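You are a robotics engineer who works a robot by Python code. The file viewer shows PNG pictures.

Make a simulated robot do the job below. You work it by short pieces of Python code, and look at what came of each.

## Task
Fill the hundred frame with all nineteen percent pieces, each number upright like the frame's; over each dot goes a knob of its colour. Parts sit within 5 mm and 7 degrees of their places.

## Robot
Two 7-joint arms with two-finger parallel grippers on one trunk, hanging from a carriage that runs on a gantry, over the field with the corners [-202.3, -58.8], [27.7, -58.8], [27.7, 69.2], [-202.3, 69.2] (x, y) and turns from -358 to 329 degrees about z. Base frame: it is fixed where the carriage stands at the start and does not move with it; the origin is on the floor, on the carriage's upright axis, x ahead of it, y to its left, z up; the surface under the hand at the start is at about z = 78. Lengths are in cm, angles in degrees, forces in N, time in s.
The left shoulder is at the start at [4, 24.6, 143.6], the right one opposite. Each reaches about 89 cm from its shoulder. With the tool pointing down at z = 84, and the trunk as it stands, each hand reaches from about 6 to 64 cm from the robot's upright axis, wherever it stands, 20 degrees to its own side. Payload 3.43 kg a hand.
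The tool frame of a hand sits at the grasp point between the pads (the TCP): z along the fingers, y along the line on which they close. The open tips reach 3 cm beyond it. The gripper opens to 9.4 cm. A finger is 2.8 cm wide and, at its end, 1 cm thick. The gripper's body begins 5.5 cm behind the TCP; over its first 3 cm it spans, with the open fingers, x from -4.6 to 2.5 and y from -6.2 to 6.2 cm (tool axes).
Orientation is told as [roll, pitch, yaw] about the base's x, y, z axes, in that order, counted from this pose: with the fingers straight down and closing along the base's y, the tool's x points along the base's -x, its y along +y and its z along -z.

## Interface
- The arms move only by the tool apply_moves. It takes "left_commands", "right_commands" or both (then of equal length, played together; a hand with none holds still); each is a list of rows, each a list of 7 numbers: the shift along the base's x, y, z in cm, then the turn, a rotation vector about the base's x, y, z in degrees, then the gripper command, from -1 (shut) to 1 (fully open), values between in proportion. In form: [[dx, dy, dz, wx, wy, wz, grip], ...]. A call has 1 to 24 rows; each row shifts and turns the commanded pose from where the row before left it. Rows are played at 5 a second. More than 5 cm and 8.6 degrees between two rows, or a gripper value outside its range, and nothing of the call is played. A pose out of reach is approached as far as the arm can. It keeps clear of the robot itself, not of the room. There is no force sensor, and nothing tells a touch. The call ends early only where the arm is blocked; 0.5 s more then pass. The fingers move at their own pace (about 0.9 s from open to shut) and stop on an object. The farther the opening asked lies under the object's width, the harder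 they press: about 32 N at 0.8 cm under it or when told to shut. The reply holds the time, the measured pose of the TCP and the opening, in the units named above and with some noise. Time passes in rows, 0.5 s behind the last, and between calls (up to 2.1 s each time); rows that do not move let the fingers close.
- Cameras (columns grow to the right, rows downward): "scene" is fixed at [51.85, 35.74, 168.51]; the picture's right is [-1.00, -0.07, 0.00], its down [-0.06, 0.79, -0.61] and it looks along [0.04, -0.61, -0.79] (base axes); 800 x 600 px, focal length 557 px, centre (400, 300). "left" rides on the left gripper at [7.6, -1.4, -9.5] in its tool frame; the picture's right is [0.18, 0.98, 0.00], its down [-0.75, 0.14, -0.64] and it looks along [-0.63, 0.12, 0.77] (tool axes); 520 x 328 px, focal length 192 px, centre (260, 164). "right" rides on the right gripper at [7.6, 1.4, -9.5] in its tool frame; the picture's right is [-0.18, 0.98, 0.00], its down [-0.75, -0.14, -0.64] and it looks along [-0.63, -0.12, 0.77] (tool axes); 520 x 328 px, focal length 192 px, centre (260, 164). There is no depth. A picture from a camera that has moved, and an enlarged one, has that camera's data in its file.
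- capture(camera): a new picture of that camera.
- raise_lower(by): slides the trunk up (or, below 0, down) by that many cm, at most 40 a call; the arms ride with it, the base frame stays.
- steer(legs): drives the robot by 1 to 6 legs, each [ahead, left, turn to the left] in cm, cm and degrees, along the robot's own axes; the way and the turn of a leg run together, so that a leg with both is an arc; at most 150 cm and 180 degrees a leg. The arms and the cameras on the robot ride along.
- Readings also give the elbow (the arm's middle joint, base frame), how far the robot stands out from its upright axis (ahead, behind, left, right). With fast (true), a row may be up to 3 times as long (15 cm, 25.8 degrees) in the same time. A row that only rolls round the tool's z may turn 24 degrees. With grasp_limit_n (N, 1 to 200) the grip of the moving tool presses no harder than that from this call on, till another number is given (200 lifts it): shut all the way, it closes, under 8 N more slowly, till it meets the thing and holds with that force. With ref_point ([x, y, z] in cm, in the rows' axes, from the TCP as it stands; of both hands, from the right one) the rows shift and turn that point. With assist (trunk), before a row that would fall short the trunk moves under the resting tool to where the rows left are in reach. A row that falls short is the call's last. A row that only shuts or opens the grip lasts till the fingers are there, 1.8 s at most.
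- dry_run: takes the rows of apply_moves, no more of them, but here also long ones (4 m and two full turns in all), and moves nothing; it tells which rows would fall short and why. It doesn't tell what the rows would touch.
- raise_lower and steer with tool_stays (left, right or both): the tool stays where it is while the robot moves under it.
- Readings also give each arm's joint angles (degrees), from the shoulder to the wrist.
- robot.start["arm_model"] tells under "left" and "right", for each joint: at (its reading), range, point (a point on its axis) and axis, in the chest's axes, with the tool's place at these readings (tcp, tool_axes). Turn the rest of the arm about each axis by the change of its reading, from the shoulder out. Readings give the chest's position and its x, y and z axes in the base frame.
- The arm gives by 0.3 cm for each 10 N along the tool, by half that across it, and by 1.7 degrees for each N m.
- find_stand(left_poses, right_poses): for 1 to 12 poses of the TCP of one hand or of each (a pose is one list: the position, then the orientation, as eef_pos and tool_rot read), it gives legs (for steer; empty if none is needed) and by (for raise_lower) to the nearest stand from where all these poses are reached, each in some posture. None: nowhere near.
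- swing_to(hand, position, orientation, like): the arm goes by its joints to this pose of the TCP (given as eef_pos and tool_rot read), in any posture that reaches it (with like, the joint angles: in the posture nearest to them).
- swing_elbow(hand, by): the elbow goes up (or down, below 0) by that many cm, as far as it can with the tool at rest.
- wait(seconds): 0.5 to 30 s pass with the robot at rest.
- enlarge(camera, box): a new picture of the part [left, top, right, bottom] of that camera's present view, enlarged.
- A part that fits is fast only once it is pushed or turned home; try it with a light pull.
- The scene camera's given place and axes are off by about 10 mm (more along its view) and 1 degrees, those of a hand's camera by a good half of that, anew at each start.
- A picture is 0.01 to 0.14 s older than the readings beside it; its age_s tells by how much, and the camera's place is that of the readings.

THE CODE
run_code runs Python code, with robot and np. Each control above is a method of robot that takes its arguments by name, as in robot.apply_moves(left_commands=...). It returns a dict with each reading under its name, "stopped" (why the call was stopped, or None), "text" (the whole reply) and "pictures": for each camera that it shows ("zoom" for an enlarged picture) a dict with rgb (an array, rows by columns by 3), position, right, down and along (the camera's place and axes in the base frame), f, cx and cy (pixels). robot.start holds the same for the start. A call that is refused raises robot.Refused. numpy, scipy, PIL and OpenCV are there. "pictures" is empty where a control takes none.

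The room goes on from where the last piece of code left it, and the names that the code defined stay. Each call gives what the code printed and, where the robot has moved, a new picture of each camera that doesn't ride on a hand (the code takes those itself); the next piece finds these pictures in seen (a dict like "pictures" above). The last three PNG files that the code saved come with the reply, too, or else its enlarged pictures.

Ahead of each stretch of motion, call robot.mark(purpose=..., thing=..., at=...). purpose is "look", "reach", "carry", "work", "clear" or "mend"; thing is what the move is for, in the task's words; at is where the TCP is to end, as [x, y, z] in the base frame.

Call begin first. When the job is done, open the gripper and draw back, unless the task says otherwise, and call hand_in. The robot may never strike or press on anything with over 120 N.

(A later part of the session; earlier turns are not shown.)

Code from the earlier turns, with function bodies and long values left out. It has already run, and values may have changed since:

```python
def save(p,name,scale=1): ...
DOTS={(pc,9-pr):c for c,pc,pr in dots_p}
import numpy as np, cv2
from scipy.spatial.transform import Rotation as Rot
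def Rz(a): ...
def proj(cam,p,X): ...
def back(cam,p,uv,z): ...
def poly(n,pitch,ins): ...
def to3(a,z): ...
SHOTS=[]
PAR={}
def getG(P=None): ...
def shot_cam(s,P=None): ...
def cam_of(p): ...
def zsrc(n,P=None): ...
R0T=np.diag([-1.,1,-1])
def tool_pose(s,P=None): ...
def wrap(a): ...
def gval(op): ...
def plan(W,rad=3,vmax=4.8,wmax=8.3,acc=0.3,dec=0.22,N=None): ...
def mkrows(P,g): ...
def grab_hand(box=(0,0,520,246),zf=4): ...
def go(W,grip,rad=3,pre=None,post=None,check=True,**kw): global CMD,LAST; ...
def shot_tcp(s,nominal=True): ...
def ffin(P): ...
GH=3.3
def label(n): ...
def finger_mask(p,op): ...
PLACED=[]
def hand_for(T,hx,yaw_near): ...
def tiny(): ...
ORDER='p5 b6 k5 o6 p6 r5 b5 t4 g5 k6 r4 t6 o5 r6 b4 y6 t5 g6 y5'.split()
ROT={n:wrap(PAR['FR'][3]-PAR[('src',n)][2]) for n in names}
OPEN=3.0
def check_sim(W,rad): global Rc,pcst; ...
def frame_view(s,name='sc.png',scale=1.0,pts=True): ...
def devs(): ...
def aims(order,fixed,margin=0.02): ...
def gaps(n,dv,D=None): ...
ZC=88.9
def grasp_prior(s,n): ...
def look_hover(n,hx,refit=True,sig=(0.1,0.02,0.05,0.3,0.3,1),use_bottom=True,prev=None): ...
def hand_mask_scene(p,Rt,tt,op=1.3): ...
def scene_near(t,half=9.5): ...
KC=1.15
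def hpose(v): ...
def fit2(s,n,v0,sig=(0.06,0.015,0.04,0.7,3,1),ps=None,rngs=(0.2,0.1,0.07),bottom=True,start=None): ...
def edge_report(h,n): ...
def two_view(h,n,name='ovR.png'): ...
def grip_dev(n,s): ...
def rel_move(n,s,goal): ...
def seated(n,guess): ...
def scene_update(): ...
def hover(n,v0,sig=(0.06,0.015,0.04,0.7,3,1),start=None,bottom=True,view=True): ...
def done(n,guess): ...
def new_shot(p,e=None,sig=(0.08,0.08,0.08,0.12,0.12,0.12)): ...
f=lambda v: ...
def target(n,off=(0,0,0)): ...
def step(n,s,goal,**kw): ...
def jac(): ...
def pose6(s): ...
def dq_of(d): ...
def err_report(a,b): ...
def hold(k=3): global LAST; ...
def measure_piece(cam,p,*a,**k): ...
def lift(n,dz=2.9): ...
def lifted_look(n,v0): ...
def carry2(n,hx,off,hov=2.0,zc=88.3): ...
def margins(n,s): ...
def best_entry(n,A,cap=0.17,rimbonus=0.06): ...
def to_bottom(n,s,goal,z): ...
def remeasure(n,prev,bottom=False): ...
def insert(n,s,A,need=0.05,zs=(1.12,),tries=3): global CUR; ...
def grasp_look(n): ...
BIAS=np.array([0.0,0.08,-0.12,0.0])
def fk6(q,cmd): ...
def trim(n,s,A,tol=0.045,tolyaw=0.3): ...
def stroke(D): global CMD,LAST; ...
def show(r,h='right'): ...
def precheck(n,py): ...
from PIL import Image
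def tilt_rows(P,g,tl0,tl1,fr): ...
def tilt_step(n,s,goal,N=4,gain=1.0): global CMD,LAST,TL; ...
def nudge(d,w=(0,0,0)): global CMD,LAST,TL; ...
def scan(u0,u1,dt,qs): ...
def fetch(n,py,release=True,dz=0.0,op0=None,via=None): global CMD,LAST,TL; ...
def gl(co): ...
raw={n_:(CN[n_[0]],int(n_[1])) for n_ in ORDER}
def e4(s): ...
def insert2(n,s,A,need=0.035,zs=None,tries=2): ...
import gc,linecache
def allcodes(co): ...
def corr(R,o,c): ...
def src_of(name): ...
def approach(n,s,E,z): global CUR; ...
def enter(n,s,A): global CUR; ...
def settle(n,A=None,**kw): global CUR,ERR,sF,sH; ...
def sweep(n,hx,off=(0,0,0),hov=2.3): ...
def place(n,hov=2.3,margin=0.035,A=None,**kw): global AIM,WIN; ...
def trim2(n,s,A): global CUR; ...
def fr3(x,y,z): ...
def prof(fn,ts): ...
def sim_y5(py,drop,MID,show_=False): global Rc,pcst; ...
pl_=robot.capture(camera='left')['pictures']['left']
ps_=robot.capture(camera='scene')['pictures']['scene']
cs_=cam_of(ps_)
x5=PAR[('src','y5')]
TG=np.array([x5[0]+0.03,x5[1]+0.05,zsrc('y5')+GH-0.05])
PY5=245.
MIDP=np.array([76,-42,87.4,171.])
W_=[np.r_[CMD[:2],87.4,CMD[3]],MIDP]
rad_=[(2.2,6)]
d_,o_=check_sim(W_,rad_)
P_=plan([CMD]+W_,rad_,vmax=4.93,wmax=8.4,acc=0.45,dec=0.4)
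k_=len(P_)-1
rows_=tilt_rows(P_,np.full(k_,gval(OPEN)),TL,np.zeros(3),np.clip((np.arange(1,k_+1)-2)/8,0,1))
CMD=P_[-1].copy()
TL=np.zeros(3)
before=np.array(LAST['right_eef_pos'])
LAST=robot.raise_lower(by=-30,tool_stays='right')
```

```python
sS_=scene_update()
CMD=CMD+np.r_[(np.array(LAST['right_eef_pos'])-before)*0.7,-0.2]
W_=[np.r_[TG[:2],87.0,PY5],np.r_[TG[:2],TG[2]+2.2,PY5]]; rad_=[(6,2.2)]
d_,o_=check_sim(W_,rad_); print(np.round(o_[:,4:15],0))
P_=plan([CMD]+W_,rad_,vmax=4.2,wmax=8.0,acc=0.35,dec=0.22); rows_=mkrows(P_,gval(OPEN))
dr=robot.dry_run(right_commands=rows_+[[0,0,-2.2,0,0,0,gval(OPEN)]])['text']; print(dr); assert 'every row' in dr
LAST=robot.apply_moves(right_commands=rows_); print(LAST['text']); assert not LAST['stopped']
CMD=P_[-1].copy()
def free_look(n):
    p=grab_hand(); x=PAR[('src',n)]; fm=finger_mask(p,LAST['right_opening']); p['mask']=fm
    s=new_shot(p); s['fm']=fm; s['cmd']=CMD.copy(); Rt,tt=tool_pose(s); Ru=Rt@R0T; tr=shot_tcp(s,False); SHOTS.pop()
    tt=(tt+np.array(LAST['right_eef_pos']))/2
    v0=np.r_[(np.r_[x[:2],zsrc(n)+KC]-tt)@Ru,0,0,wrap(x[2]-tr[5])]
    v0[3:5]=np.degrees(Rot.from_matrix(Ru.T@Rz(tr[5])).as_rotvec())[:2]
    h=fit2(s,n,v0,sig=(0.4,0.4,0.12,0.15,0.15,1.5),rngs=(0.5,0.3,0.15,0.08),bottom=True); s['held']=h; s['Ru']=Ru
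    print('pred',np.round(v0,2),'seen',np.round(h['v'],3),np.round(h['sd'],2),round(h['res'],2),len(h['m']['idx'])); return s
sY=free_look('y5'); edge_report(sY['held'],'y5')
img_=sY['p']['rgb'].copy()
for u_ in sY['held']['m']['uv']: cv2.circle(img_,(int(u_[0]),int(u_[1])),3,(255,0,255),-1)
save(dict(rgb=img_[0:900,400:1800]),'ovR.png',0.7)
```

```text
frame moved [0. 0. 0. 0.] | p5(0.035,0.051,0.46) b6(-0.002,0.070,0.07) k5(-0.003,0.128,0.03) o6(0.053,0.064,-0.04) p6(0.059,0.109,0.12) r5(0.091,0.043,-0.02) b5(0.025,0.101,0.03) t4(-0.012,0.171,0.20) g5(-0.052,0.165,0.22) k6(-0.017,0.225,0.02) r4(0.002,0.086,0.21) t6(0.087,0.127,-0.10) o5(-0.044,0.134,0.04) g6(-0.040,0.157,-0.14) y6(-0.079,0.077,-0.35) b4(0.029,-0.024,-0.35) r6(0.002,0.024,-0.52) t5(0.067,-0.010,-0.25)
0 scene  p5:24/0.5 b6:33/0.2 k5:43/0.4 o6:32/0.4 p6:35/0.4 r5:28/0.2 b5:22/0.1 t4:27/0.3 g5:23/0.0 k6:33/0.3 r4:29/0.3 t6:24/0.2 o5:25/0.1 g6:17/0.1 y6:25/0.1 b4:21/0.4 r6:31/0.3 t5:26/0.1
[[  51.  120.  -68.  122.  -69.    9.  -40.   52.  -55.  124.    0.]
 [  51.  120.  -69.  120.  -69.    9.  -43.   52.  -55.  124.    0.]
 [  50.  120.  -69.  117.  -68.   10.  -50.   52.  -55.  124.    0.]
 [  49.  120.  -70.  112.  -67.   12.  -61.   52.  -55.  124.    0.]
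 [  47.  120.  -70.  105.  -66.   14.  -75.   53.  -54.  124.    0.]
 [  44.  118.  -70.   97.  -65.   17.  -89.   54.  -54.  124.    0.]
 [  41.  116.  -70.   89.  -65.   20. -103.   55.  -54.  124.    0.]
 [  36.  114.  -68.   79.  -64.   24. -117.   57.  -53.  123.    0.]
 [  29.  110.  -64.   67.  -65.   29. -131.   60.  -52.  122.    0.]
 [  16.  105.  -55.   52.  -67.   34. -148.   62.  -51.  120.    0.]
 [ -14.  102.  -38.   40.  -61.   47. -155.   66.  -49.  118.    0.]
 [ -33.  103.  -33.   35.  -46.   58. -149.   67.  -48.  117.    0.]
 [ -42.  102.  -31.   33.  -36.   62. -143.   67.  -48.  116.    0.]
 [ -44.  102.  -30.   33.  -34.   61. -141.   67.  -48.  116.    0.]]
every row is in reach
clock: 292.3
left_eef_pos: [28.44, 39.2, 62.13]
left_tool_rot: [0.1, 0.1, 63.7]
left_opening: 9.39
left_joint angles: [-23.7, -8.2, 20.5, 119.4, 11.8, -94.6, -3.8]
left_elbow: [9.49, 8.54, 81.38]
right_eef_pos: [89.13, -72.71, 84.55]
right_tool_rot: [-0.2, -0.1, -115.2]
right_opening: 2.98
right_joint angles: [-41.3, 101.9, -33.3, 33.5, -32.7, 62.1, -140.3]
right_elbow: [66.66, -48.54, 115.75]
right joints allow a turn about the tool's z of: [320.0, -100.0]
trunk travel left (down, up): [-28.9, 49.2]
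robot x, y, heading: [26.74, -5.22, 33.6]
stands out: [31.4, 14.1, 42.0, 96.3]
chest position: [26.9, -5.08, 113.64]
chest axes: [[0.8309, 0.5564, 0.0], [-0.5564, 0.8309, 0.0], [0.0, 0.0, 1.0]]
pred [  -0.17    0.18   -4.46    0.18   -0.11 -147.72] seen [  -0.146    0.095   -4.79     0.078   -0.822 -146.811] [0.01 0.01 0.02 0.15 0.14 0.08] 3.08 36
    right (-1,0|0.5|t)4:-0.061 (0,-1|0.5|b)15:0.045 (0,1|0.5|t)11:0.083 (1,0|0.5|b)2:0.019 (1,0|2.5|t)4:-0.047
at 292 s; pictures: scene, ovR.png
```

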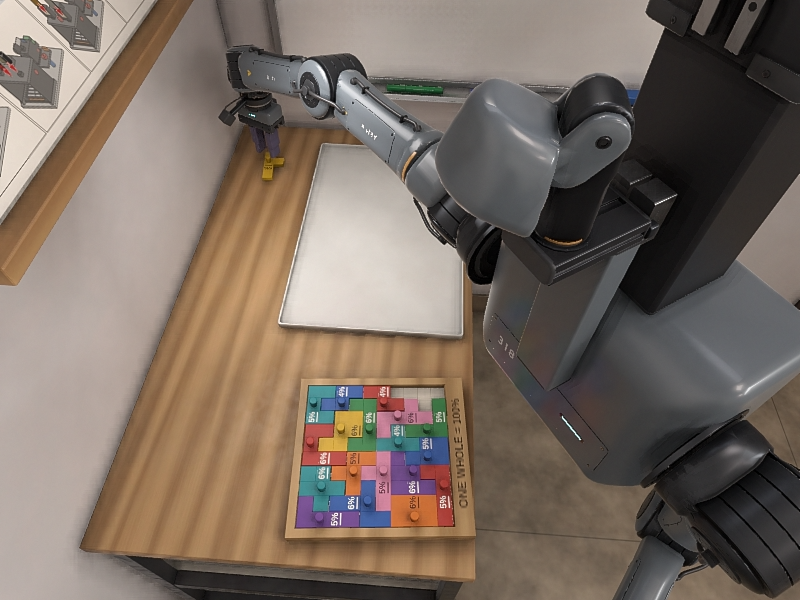

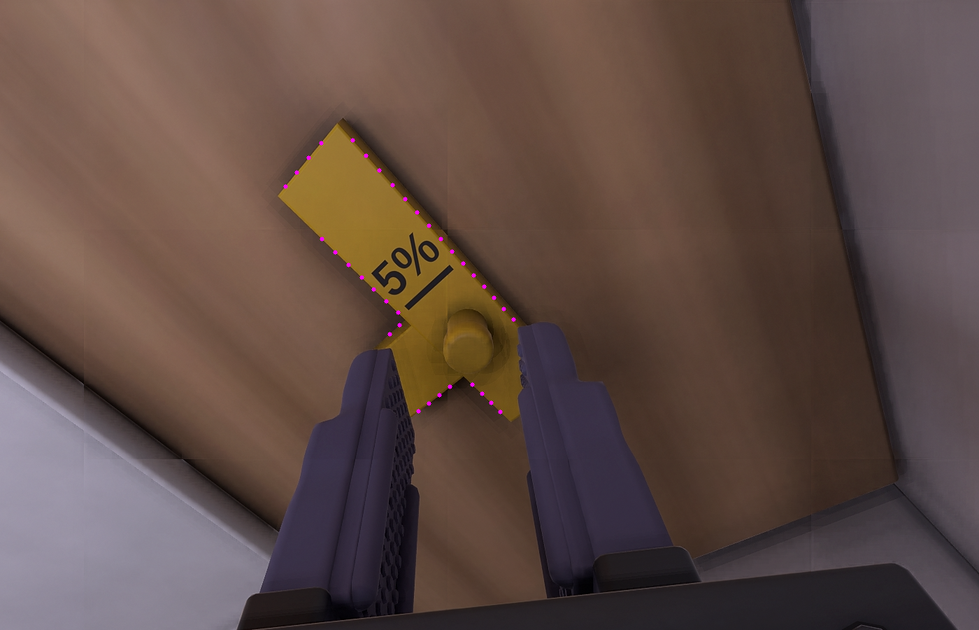

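```python
v0_=np.array([-0.17,0.18,-4.46,0.18,-0.11,-147.72])
for bt in (False,True):
    h_=fit2(sY,'y5',v0_,sig=(0.3,0.3,0.12,0.1,0.1,1.0),rngs=(0.2,0.12,0.08),bottom=bt); print(bt,np.round(h_['v'],3),np.round(h_['sd'],2),round(h_['res'],2)); edge_report(h_,'y5')
    if not bt: hY=h_
img_=sY['p']['rgb'].copy()
for u_ in hY['m']['uv']: cv2.circle(img_,(int(u_[0]),int(u_[1])),3,(255,0,255),-1)
save(dict(rgb=img_[100:700,700:1300]),'ovR.png',1.0)
```

```text
False [  -0.258    0.221   -4.479    0.181   -0.106 -147.598] [0.01 0.01 0.02 0.1  0.1  0.09] 0.05
    right (-1,0|0.5|t)4:-0.001 (0,1|0.5|t)13:-0.000 (1,0|2.5|t)4:0.000
True [  -0.15     0.097   -4.725    0.128   -0.32  -146.703] [0.01 0.01 0.02 0.1  0.1  0.08] 2.59
    right (-1,0|0.5|t)4:-0.046 (0,-1|0.5|b)15:0.038 (0,1|0.5|t)9:0.098 (1,0|0.5|b)2:0.014 (1,0|2.5|t)4:-0.034
at 292 s; pictures: ovR.png
```

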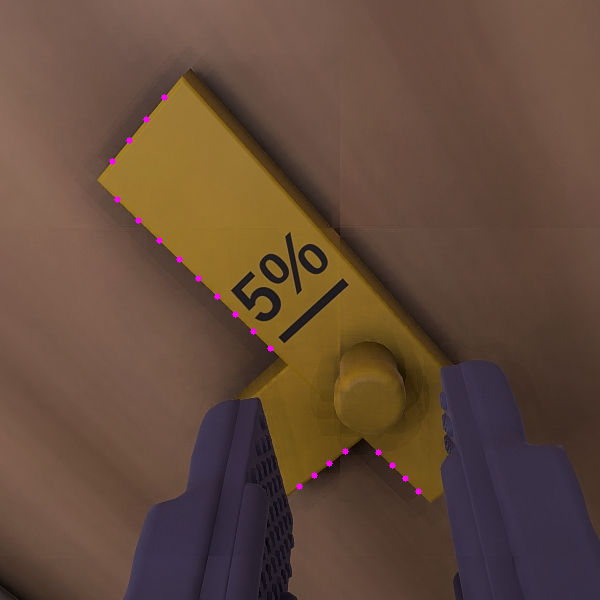

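```python
dd=sY['Ru']@(hY['v'][:3]-np.array([0.0,0.0,-2.18])); print(dd)
P_=plan([CMD,CMD+np.r_[dd,0]],1,vmax=1.5,acc=0.6,dec=0.4); rows_=mkrows(P_,gval(OPEN))+[[0,0,0,0,0,0,-1.]]
assert 'every row' in robot.dry_run(right_commands=rows_)['text']
LAST=robot.apply_moves(right_commands=rows_); assert not LAST['stopped'],LAST['text']; CMD=P_[-1].copy(); show(LAST)
sG=grasp_look('y5')
img_=sG['p']['rgb'].copy()
for u_ in sG['held']['m']['uv']: cv2.circle(img_,(int(u_[0]),int(u_[1])),3,(255,0,255),-1)
save(dict(rgb=img_[0:800,600:1400]),'ovR.png',0.8)
```

```text
[ 0.30429749  0.14788569 -2.29919933]
t 295.4  pos [89.67, -72.66, 82.09] op 1.29 q [-51, 101, -28, 33, -23, 62, -132] el [67, -48, 115]
op 1.29 pred [   0.09   -0.22   -2.07 -147.65] held [   0.129   -0.014   -2.044   -0.047    0.053 -147.368] [0.01 0.01 0.04 0.29 0.2  0.25] 0.05 12 com [-0.55 -0.92]
at 295 s; pictures: scene, ovR.png
```

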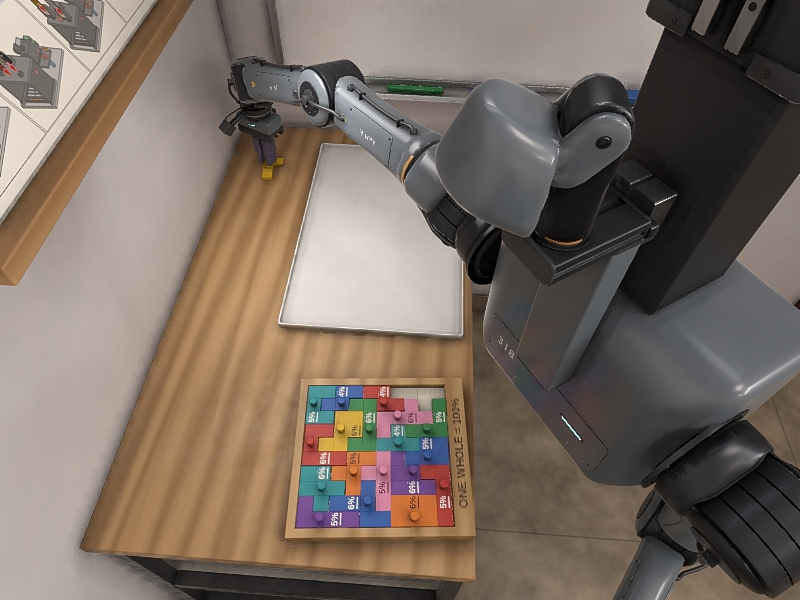

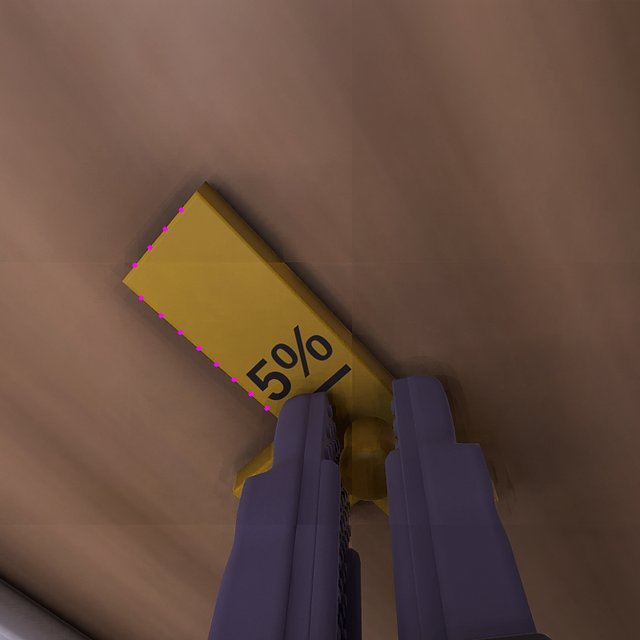

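```python
AIM,WIN=aims(ORDER,devs(),0.035); A9=AIM['y5']; E9,m9=best_entry('y5',A9); print(A9,E9,m9,WIN)
H9=hand_for(target('y5',E9),sG['held']['x'],CMD[3]+ROT['y5'])+BIAS+[0,0,2.3,0]; print(H9)
M9=np.array([74,-42,ZC,CMD[3]+0.5*(H9[3]-CMD[3])]); W_=[np.r_[CMD[:2],ZC,CMD[3]],M9]
d_,o_=check_sim(W_,[(3.8,7)]); print(np.round(o_[:,4:15],0)[::2])
robot.mark(purpose='carry',thing=label('y5'),at=[float(H9[0]),float(H9[1]),float(H9[2]-2.3)])
go(W_,0,rad=[(3.8,7)],vmax=4.2,wmax=8.0,acc=0.35,dec=0.3)
assert LAST['right_opening']>1.1
before=np.array(LAST['right_eef_pos'])
LAST=robot.raise_lower(by=30,tool_stays='right'); print(LAST['text'])
sL9=lifted_look('y5',sG['held']['v']); tiny()
```

```text
[0.0283158  0.11796832 0.        ] [-0.02313351  0.00898416 -0.        ] [0.08644931 0.14398416] {'y5': [np.float64(0.14), np.float64(0.23)]}
[ 48.52195159 -11.4323629   85.78828292 152.12727538]
[[ -51.  101.  -28.   34.  -23.   61. -132.   67.  -48.  115.    0.]
 [ -41.  103.  -34.   34.  -32.   62. -139.   67.  -48.  116.    0.]
 [  18.  107.  -56.   55.  -68.   34. -151.   62.  -51.  121.    0.]
 [  43.  117.  -69.   87.  -68.   21. -122.   55.  -54.  124.    0.]
 [  51.  123.  -71.  109.  -70.   14.  -95.   51.  -55.  124.    0.]
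 [  55.  124.  -70.  122.  -71.   11.  -75.   50.  -55.  124.    0.]
 [  55.  124.  -69.  126.  -72.    9.  -68.   50.  -55.  124.    0.]]
13 rows; cmd [ 74.   -42.    88.9  198.56]
t 298.9  pos [74.02, -42.08, 89.12] op 1.29 q [48, 125, -66, 126, -67, 11, -67] el [50, -54, 126]
clock: 303.8
left_eef_pos: [28.38, 39.15, 92.24]
left_tool_rot: [0.1, 0.1, 63.7]
left_opening: 9.39
left_joint angles: [-23.7, -8.2, 20.5, 119.7, 11.6, -94.9, -3.6]
left_elbow: [9.5, 8.44, 111.22]
right_eef_pos: [73.87, -42.16, 88.93]
right_tool_rot: [-0.2, -0.4, -161.4]
right_opening: 1.29
right_joint angles: [39.4, 90.5, -101.3, 98.1, -28.7, -6.5, -71.3]
right_elbow: [63.73, -50.81, 140.7]
trunk travel left (down, up): [-58.9, 19.2]
robot x, y, heading: [26.74, -5.22, 33.6]
stands out: [31.4, 14.1, 42.0, 64.2]
chest position: [26.79, -5.23, 143.32]
chest axes: [[0.8309, 0.5564, 0.0], [-0.5564, 0.8309, 0.0001], [0.0, -0.0001, 1.0]]
op 1.29 held [   0.27    -0.269   -2.836   -2.288   -3.369 -146.484] [0.02 0.01 0.04 0.37 0.45 0.19] 2.14 24 com [-0.54 -0.93]
    right (0,-1|0.5|b)12:0.037 (0,1|0.5|t)8:0.034 (1,0|2.5|t)4:-0.019
at 304 s; pictures: scene, tiny.png
```

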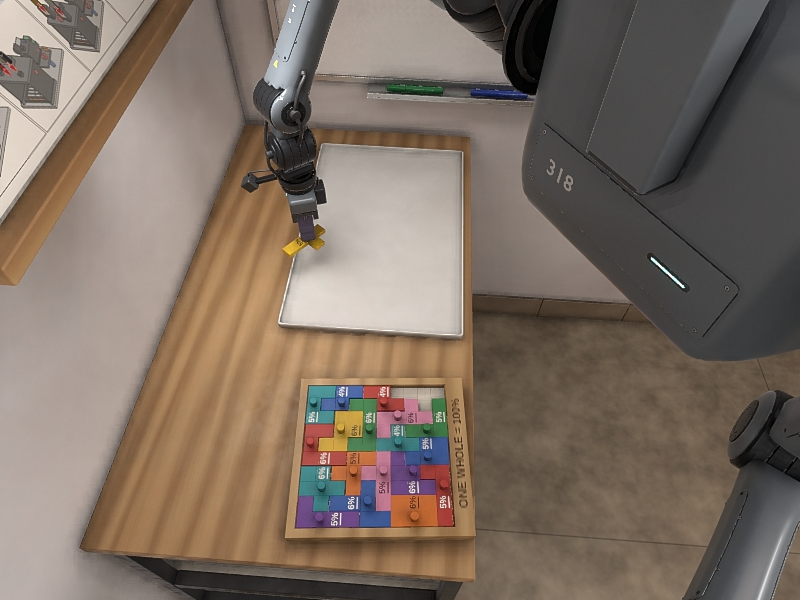

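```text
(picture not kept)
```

```python
ps_=scene_near(np.array(LAST['right_eef_pos'])-[0,0,3.3])
h_=fit2(sL9,'y5',sG['held']['v'],sig=(0.08,0.02,0.06,1.2,3,1),rngs=(0.25,0.12,0.08),bottom=False); print(np.round(h_['v'],3),np.round(h_['sd'],2),round(h_['res'],2)); edge_report(h_,'y5')
img_=sL9['p']['rgb'].copy()
for u_ in h_['m']['uv']: cv2.circle(img_,(int(u_[0]),int(u_[1])),3,(255,0,255),-1)
save(dict(rgb=img_[0:800,600:1400]),'ovR.png',0.8)
```

```text
[   0.131   -0.013   -2.047    0.058   -0.206 -147.396] [0.03 0.02 0.05 0.83 1.39 0.51] 0.02
    right (0,1|0.5|t)8:0.000 (1,0|2.5|t)4:-0.000
at 304 s; pictures: ovR.png
```

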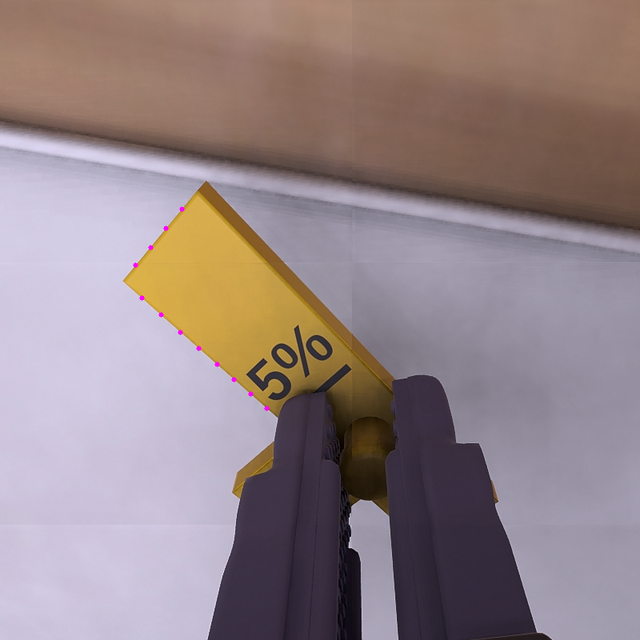

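```python
def overlay(h,n,k=0,name='ovR.png',box=None,scale=1.5):
    c,q=h['views'][k]; img=cv2.resize(q['rgb'],None,fx=scale,fy=scale,interpolation=cv2.INTER_CUBIC); R,t=hpose(h['v']); G=getG()
    for z,col in ((0,(255,0,255)),(-0.9,(0,255,255))):
        B=to3(poly(n,2.4,0.04),z)@R.T+t; u=proj(c,q,B)*scale
        cv2.polylines(img,[np.round((u-0.5)*16).astype(np.int32)],True,col,1,cv2.LINE_AA,4)
    lo=np.maximum(u.min(0).astype(int)-60,0); hi=u.max(0).astype(int)+60
    Image.fromarray(img[lo[1]:hi[1],lo[0]:hi[0]]).save(name)
overlay(h_,'y5',scale=1.6)
print(src_of('measure_piece'))
```

```text
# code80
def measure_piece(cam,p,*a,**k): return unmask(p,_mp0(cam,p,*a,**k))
at 304 s; pictures: ovR.png
```

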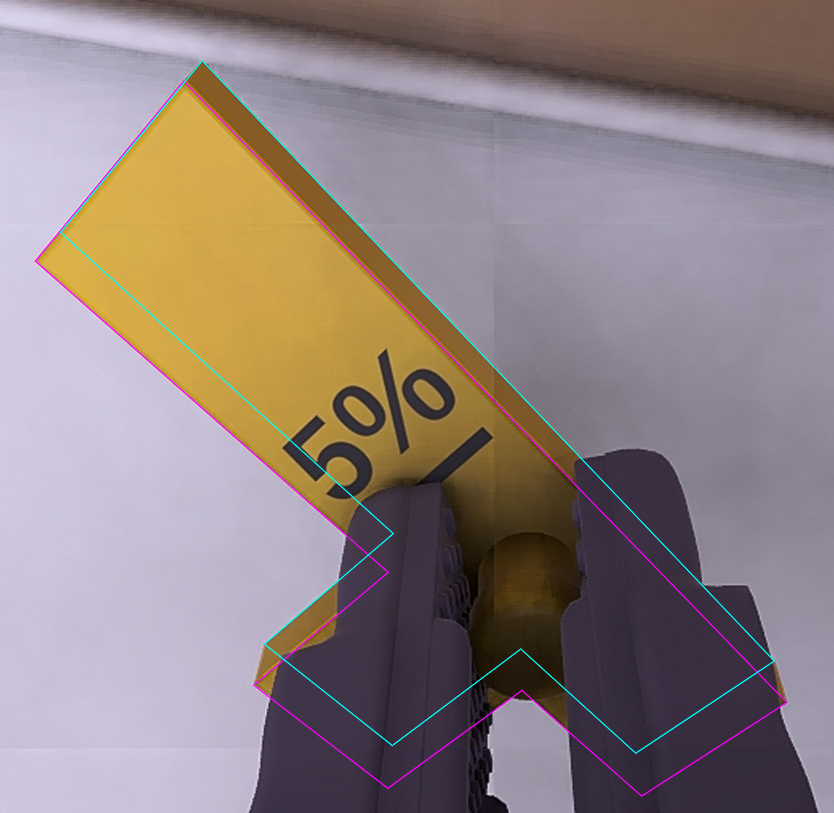

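```python
CMD=CMD+np.r_[(np.array(LAST['right_eef_pos'])-before)*0.7,0]
W_=[np.r_[H9[:2],ZC,H9[3]],H9]; rad_=[(5,min(2.3,ZC-H9[2]-1.1))]
d_,o_=check_sim(W_,rad_); print('shelf',round(d_,1),np.round(o_[-1,4:15])); assert d_>9.5
go(W_,0,rad=rad_,vmax=4.7,wmax=8.45,acc=0.35,dec=0.2)
sH=hover('y5',h_['v'],sig=(0.05,0.015,0.05,0.6,1.2,0.6),bottom=False); CUR=sH; ERR=[e4(sH)]
edge_report(sH['held'],'y5'); overlay(sH['held'],'y5',0,'z1.png',scale=1.2); overlay(sH['held'],'y5',1,'z2.png',scale=2.0)
```

```text
shelf 13.0 [ 32.  46. -99. 117. -52. -57.  26.  67. -34. 121.   0.]
13 rows; cmd [ 48.52 -11.43  85.79 152.13]
t 306.8  pos [48.42, -11.61, 86.0] op 1.29 q [30, 46, -97, 118, -52, -58, 25] el [67, -35, 121]
1 right [-0.07 -0.06 -0.07  0.06 -0.04 -0.01] b6:17/0.1 k5:14/0.3 o6:26/0.4 p6:39/0.2 t4:26/0.3 k6:22/0.1 r4:14/0.1 o5:11/0.2 g6:25/0.1 y6:12/0.1 b5:10/0.1
op 1.29 cmd-true [ 0.157  0.075 -0.158 -0.011] sd [0.009 0.008 0.014 0.032 0.035 0.027] held [   0.136   -0.008   -2.038    0.144   -0.281 -147.378] [0.01 0.01 0.02 0.4  0.44 0.14] 0.33 [11, 18]
grip dev [-0.193  0.028  2.345  0.001  0.105  0.425] bottom z 2.39..2.47 bottom dev [-0.209  0.032  0.001] gaps [ 0.278 -0.134  0.123  0.107] ['k6', 'rim', 'r4', 'rim']
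    right (0,1|0.5|t)7:0.001 (1,0|2.5|t)4:-0.007
    scene (-1,0|0.5|t)4:-0.014 (-1,0|1.5|t)4:-0.014 (0,-1|0.5|t)6:0.001 (1,0|2.5|t)4:-0.010
at 307 s; pictures: scene, ovR.png, z1.png, z2.png
```

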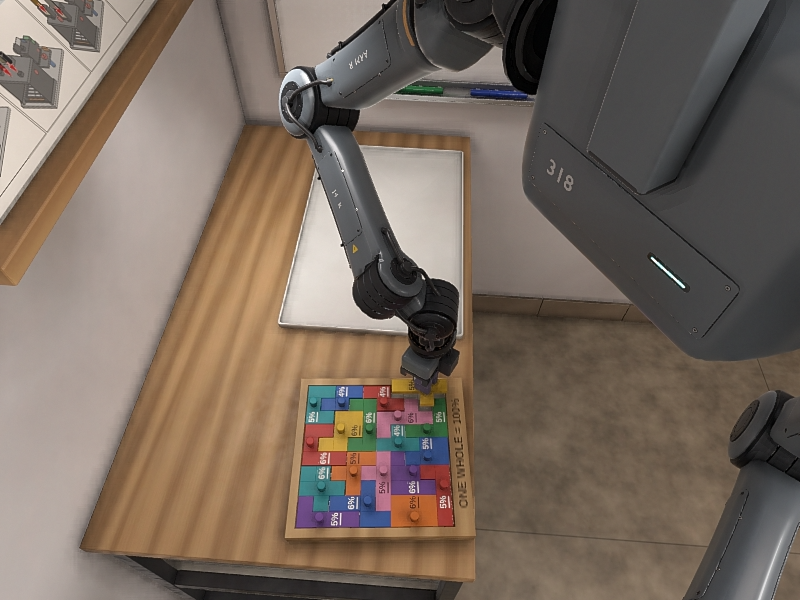

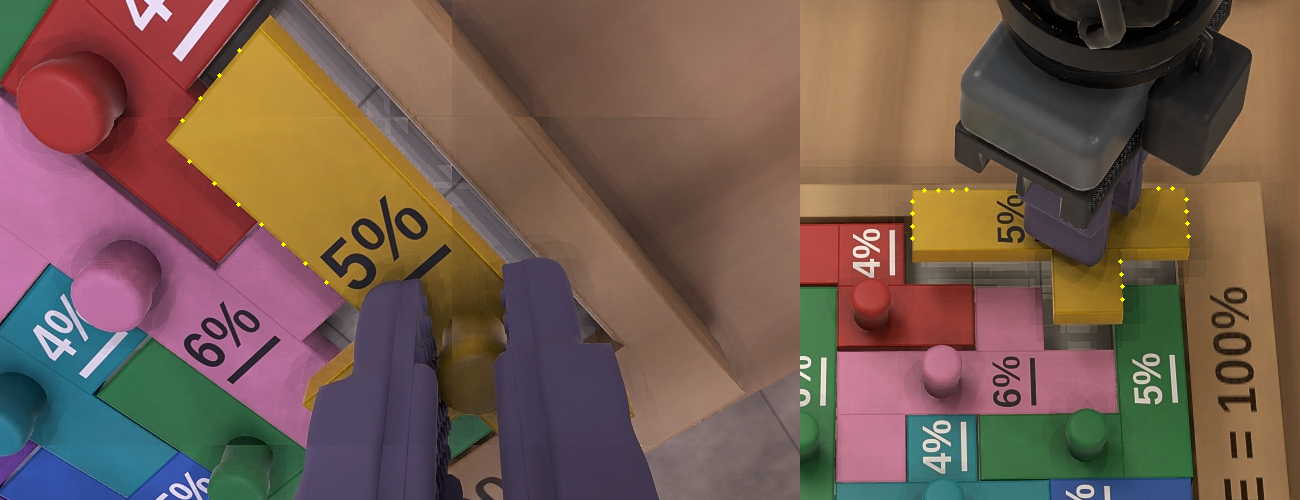

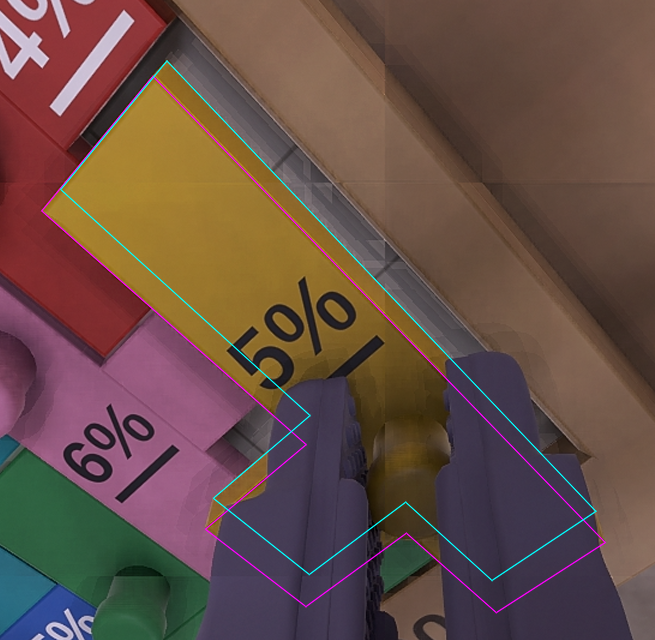

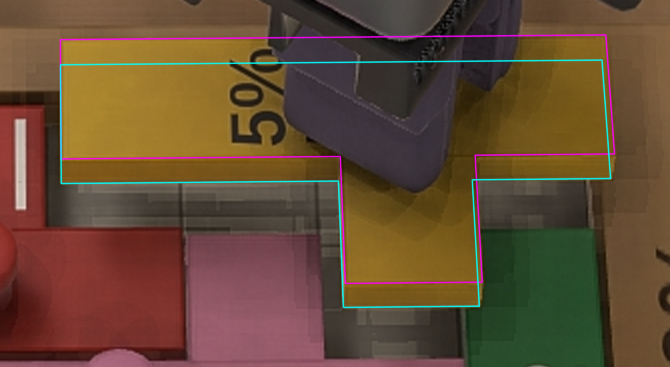

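```python
try: sF=insert2('y5',sH,np.array([-0.01,0.045,0.0]),need=0.04)
finally: two_view(CUR['held'],'y5')
```

```text
entry [-0.02  0.01 -0.  ] [0.089 0.145]
4 rows; cmd [ 48.67 -11.41  84.55 152.16]
t 307.8  pos [48.6, -11.33, 84.71] op 1.29 q [31, 46, -99, 115, -48, -56, 21] el [67, -35, 122]
2 right [ 0.    0.01 -0.01  0.1  -0.01 -0.02] b6:14/0.1 k5:15/0.1 o6:15/0.2 p6:37/0.2 t4:26/0.2 k6:25/0.1 r4:15/0.1 g6:25/0.1 o5:10/0.2
op 1.29 cmd-true [ 0.097 -0.09  -0.151  0.022] sd [0.007 0.007 0.013 0.031 0.039 0.023] held [   0.142   -0.004   -2.033    0.187   -0.088 -147.421] [0.01 0.01 0.01 0.24 0.31 0.11] 0.22 [12, 16]
grip dev [ 0.023  0.2    1.101 -0.043  0.041  0.246] bottom z 1.17..1.21 bottom dev [ 0.014  0.201 -0.043] gaps [ 0.054  0.088 -0.043  0.272] ['k6', 'rim', 'r4', 'rim']
   step [ 0.147  0.022 -1.242  0.031] err [ 0.06   0.165 -0.006  0.079 -0.033 -0.032]
   margins [-0.043  0.088]
t 308.5  pos [48.54, -11.64, 84.83] op 1.29 q [30, 46, -99, 115, -47, -57, 20] el [67, -35, 122]
3 right [-0.03  0.02 -0.07  0.11 -0.06  0.01] b6:13/0.1 k5:14/0.1 o6:15/0.2 p6:37/0.2 t4:26/0.3 k6:22/0.1 r4:17/0.1 g6:26/0.1
op 1.29 cmd-true [ 0.173  0.051 -0.18   0.082] sd [0.007 0.007 0.013 0.03  0.039 0.022] held [   0.139   -0.004   -2.033    0.143   -0.108 -147.428] [0.01 0.01 0.01 0.24 0.3  0.11] 0.37 [12, 18]
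grip dev [-0.09  -0.056  1.083 -0.068  0.07   0.25 ] bottom z 1.15..1.19 bottom dev [-0.099 -0.054 -0.068] gaps [ 0.166 -0.025  0.215  0.014] ['k6', 'rim', 'r4', 'rim']
   step [-0.018 -0.122 -0.046  0.043] err [-0.076 -0.141  0.029 -0.019  0.009 -0.061]
   margins [ 0.012 -0.025]
t 308.9  pos [48.55, -11.5, 84.74] op 1.29 q [31, 46, -99, 115, -47, -56, 20] el [67, -35, 122]
4 right [-0.04 -0.02 -0.16  0.09 -0.05  0.03] b6:14/0.1 k5:15/0.1 o6:15/0.3 p6:37/0.2 t4:26/0.3 k6:21/0.1 r4:17/0.2 g6:25/0.1
op 1.29 cmd-true [ 0.131  0.02  -0.193  0.088] sd [0.007 0.007 0.012 0.029 0.039 0.021] held [   0.14    -0.003   -2.034    0.128   -0.11  -147.43 ] [0.01 0.01 0.01 0.24 0.31 0.11] 0.24 [12, 16]
grip dev [-0.007  0.021  1.077 -0.06   0.096  0.251] bottom z 1.14..1.19 bottom dev [-0.016  0.024 -0.06 ] gaps [0.084 0.058 0.137 0.093] ['k6', 'rim', 'r4', 'rim']
   step [ 0.037  0.052 -0.019  0.016] err [ 0.042  0.032  0.013  0.011  0.007 -0.006]
   margins [0.084 0.058]
t 309.8  pos [48.59, -11.58, 83.75] op 1.29 q [30, 46, -100, 113, -44, -56, 18] el [66, -35, 121]
5 right [ 0.03  0.   -0.07  0.17  0.03 -0.07] b6:13/0.1 k5:15/0.1 o6:14/0.2 p6:28/0.2 t4:26/0.3 k6:21/0.1 r4:18/0.2 g6:26/0.1
op 1.29 cmd-true [ 0.104  0.03  -0.181  0.119] sd [0.006 0.007 0.012 0.027 0.041 0.02 ] held [   0.138   -0.006   -2.034    0.051   -0.077 -147.441] [0.01 0.01 0.01 0.24 0.31 0.11] 0.19 [12, 17]
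grip dev [ 0.014  0.037  0.026 -0.092  0.128  0.178] bottom z 0.10..0.13 bottom dev [ 0.007  0.041 -0.092] gaps [0.06  0.081 0.122 0.107] ['k6', 'rim', 'r4', 'rim']
   step [-0.011  0.027 -1.039  0.01 ] err [ 0.027 -0.01  -0.013 -0.015 -0.005 -0.031]
at 310 s; pictures: scene, ovR.png
```

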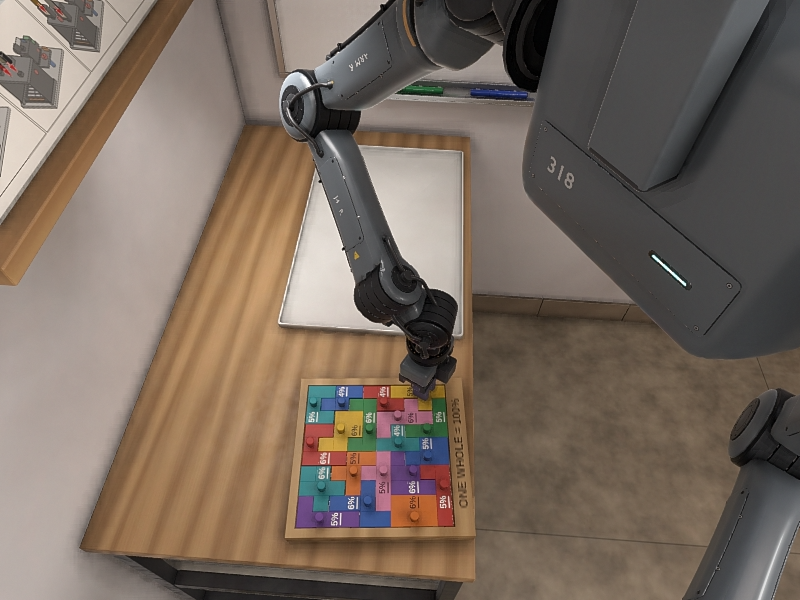

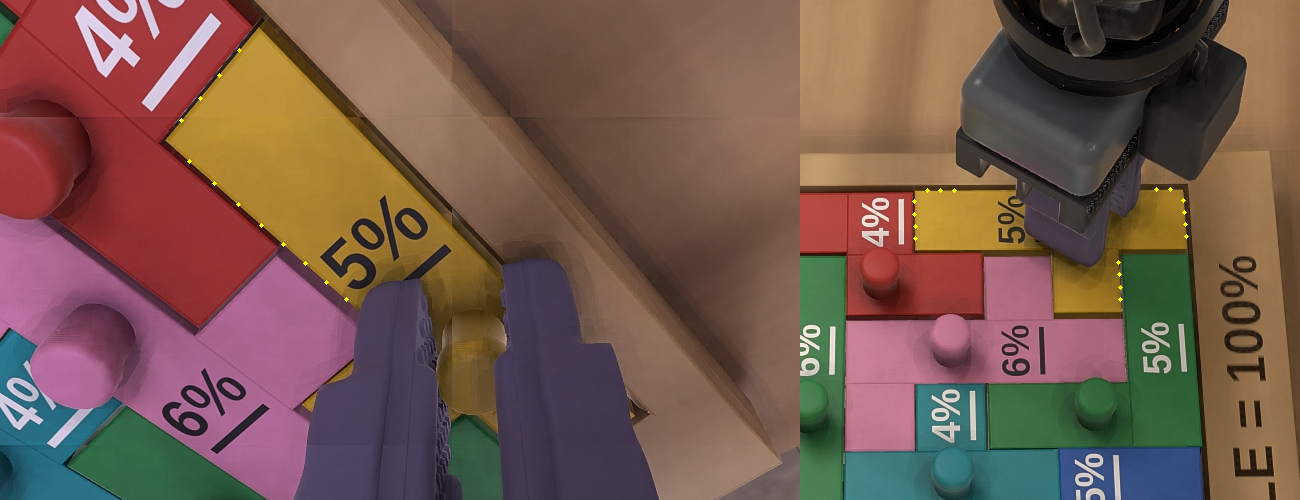

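```python
done('y5',sF['bdev'])
END=np.array([50.,-27.,94.,CMD[3]]); W_=[np.r_[CMD[:2],90.5,CMD[3]],END]; rad_=[(3.5,5)]
d_,o_=check_sim(W_,rad_); print('shelf',round(d_,1),np.round(o_[-1,4:15])); assert d_>9.5 and o_[:,14].max()<0.1
P_=plan([CMD]+W_,rad_,vmax=4.5,acc=0.4,dec=0.3); g_=np.ones(len(P_)-1); g_[:3]=gval(OPEN)
rows_=[[0,0,0,0,0,0,gval(OPEN)]]+mkrows(P_,g_)
assert 'every row' in robot.dry_run(right_commands=rows_)['text']
robot.mark(purpose='clear',thing=label('y5'),at=[float(v_) for v_ in END[:3]])
LAST=robot.apply_moves(right_commands=rows_); CMD=P_[-1].copy(); show(LAST); print(LAST['stopped'])
sS_=scene_update()
pp=sS_['p']; cc=shot_cam(sS_)
# top view of the frame, far side up, rectified at the height of the pieces' tops
gx,gy=np.meshgrid(np.linspace(14.5,-16.5,1085),np.linspace(14.5,-14.5,1015),indexing='ij')
Xw=PAR['FR'][:3]+np.stack([gx,gy,np.full_like(gx,0.996)],-1)@Rz(PAR['FR'][3]).T
uv=proj(cc,pp,Xw).astype(np.float32)-0.5
Image.fromarray(cv2.remap(pp['rgb'],uv[...,0],uv[...,1],cv2.INTER_CUBIC)).save('top.png')
frame_view(sS_,scale=1.0,pts=False)
```

```text
shelf 14.4 [  25.   84. -106.  137.  -15.  -52.  -15.   64.  -50.  137.    0.]
t 312.4  pos [49.99, -27.03, 94.05] op 9.39 q [23, 84, -104, 137, -14, -52, -15] el [64, -50, 137]
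None
frame moved [0. 0. 0. 0.] | p5(0.035,0.052,0.47) b6(-0.002,0.070,0.08) k5(-0.003,0.129,0.03) o6(0.053,0.064,-0.05) p6(0.059,0.109,0.13) r5(0.093,0.043,-0.01) b5(0.025,0.101,0.03) t4(-0.013,0.171,0.20) g5(-0.053,0.165,0.22) k6(-0.018,0.223,0.02) r4(0.006,0.085,0.27) t6(0.087,0.127,-0.08) o5(-0.044,0.133,0.04) g6(-0.038,0.158,-0.16) y6(-0.079,0.077,-0.35) b4(0.030,-0.024,-0.38) r6(0.002,0.024,-0.52) t5(0.067,-0.012,-0.29) y5(-0.003,0.023,-0.02)
0 scene  p5:24/0.5 b6:33/0.2 k5:43/0.4 o6:32/0.4 p6:35/0.4 r5:28/0.2 b5:22/0.1 t4:26/0.2 g5:23/0.0 k6:33/0.3 r4:28/0.3 t6:24/0.2 o5:25/0.1 g6:17/0.1 y6:25/0.1 b4:21/0.4 r6:31/0.3 t5:26/0.1 y5:23/0.3
at 312 s; pictures: scene, top.png, sc.png
```

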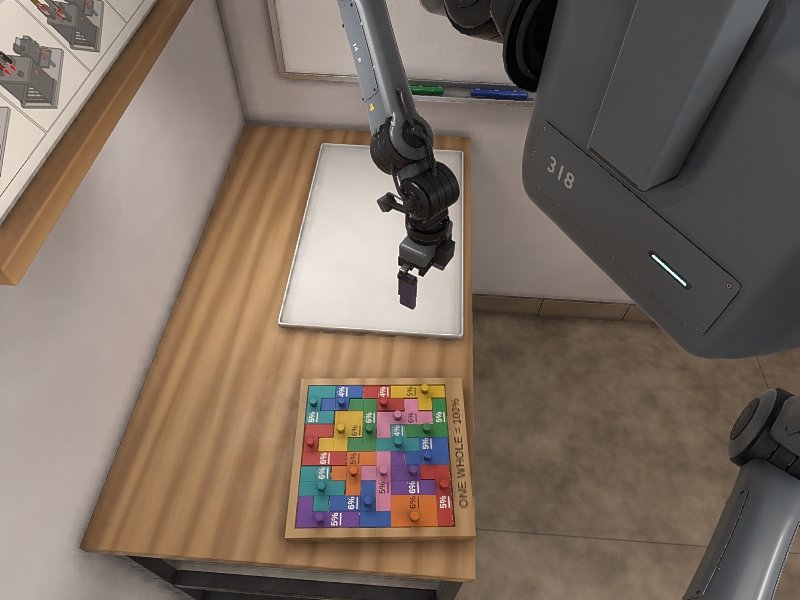

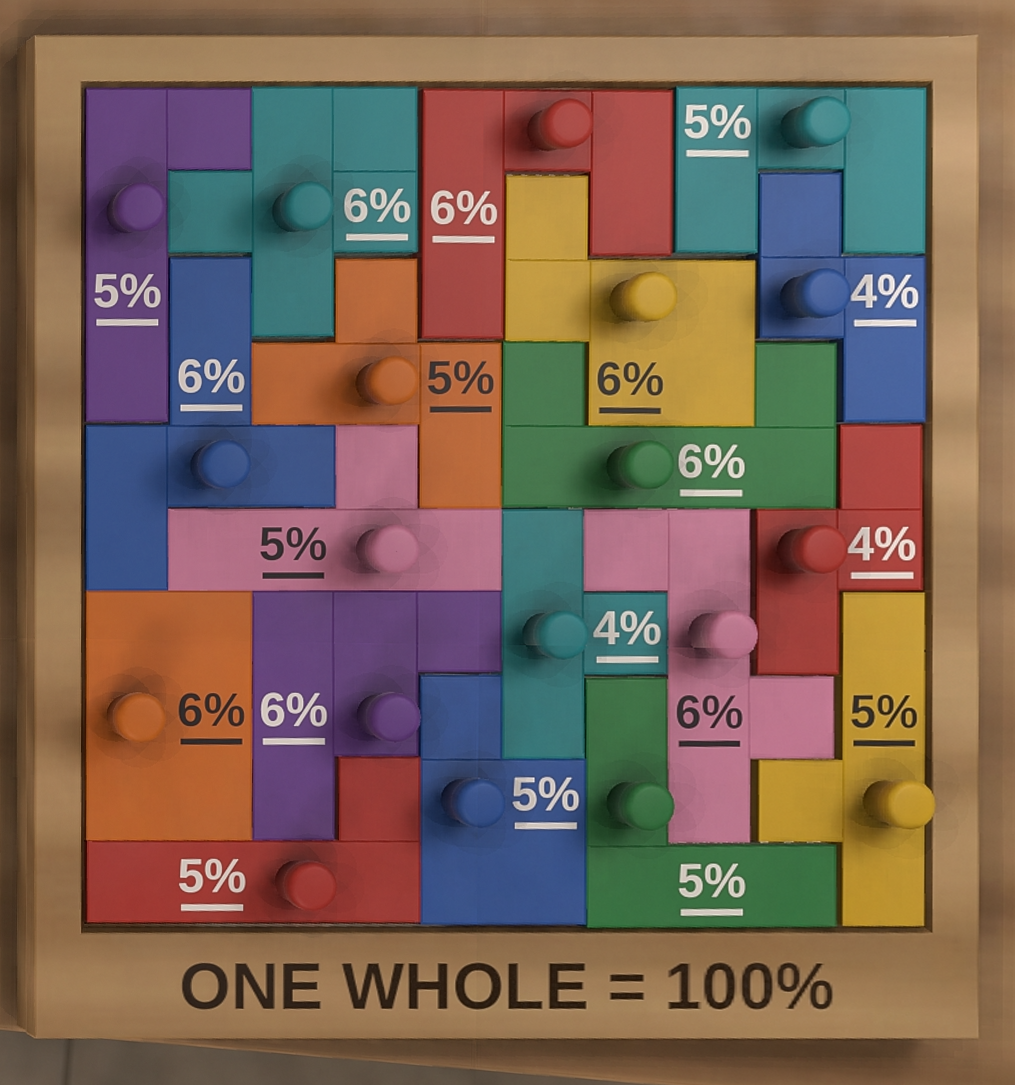

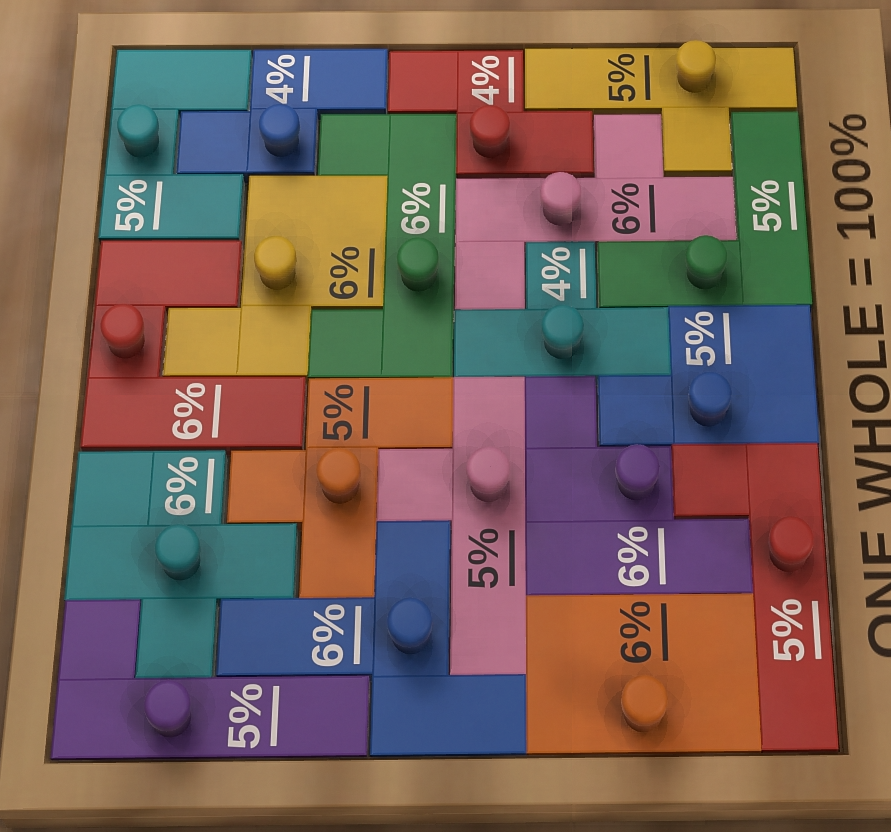

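```python
print(DOTS)
Dv=devs()
for n_ in PLACED:
    k_=(target(n_)[:3]-PAR['FR'][:3])@Rz(PAR['FR'][3]); print(n_,raw[n_][0],(int(round(4.5-k_[0]/2.4)),int(round(4.5-k_[1]/2.4))),end='; ')
print('\nworst mm',round(10*max(np.hypot(*v_[:2]) for v_ in Dv.values()),1),'worst deg',round(max(abs(v_[2]) for v_ in Dv.values()),2),len(PLACED),sum(int(n_[1]) for n_ in PLACED))
tiny()
```

```text
{(5, 8): 'red', (2, 6): 'yellow', (8, 6): 'green', (0, 5): 'red', (6, 5): 'teal', (3, 3): 'orange', (5, 3): 'pink', (7, 3): 'purple', (9, 2): 'red', (1, 0): 'purple', (7, 0): 'orange'}
p5 purple (1, 0); b6 blue (4, 1); k5 pink (5, 3); o6 orange (7, 0); p6 purple (7, 3); r5 red (9, 2); b5 blue (8, 4); t4 teal (6, 5); g5 green (8, 6); k6 pink (6, 7); r4 red (5, 8); t6 teal (1, 2); o5 orange (3, 3); g6 green (4, 6); y6 yellow (2, 6); b4 blue (2, 8); r6 red (0, 5); t5 teal (0, 8); y5 yellow (8, 9); 
worst mm 2.2 worst deg 0.52 19 100
at 312 s; pictures: tiny.png
```

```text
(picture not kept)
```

Request:
hand_in()

```text
Handed in.
```

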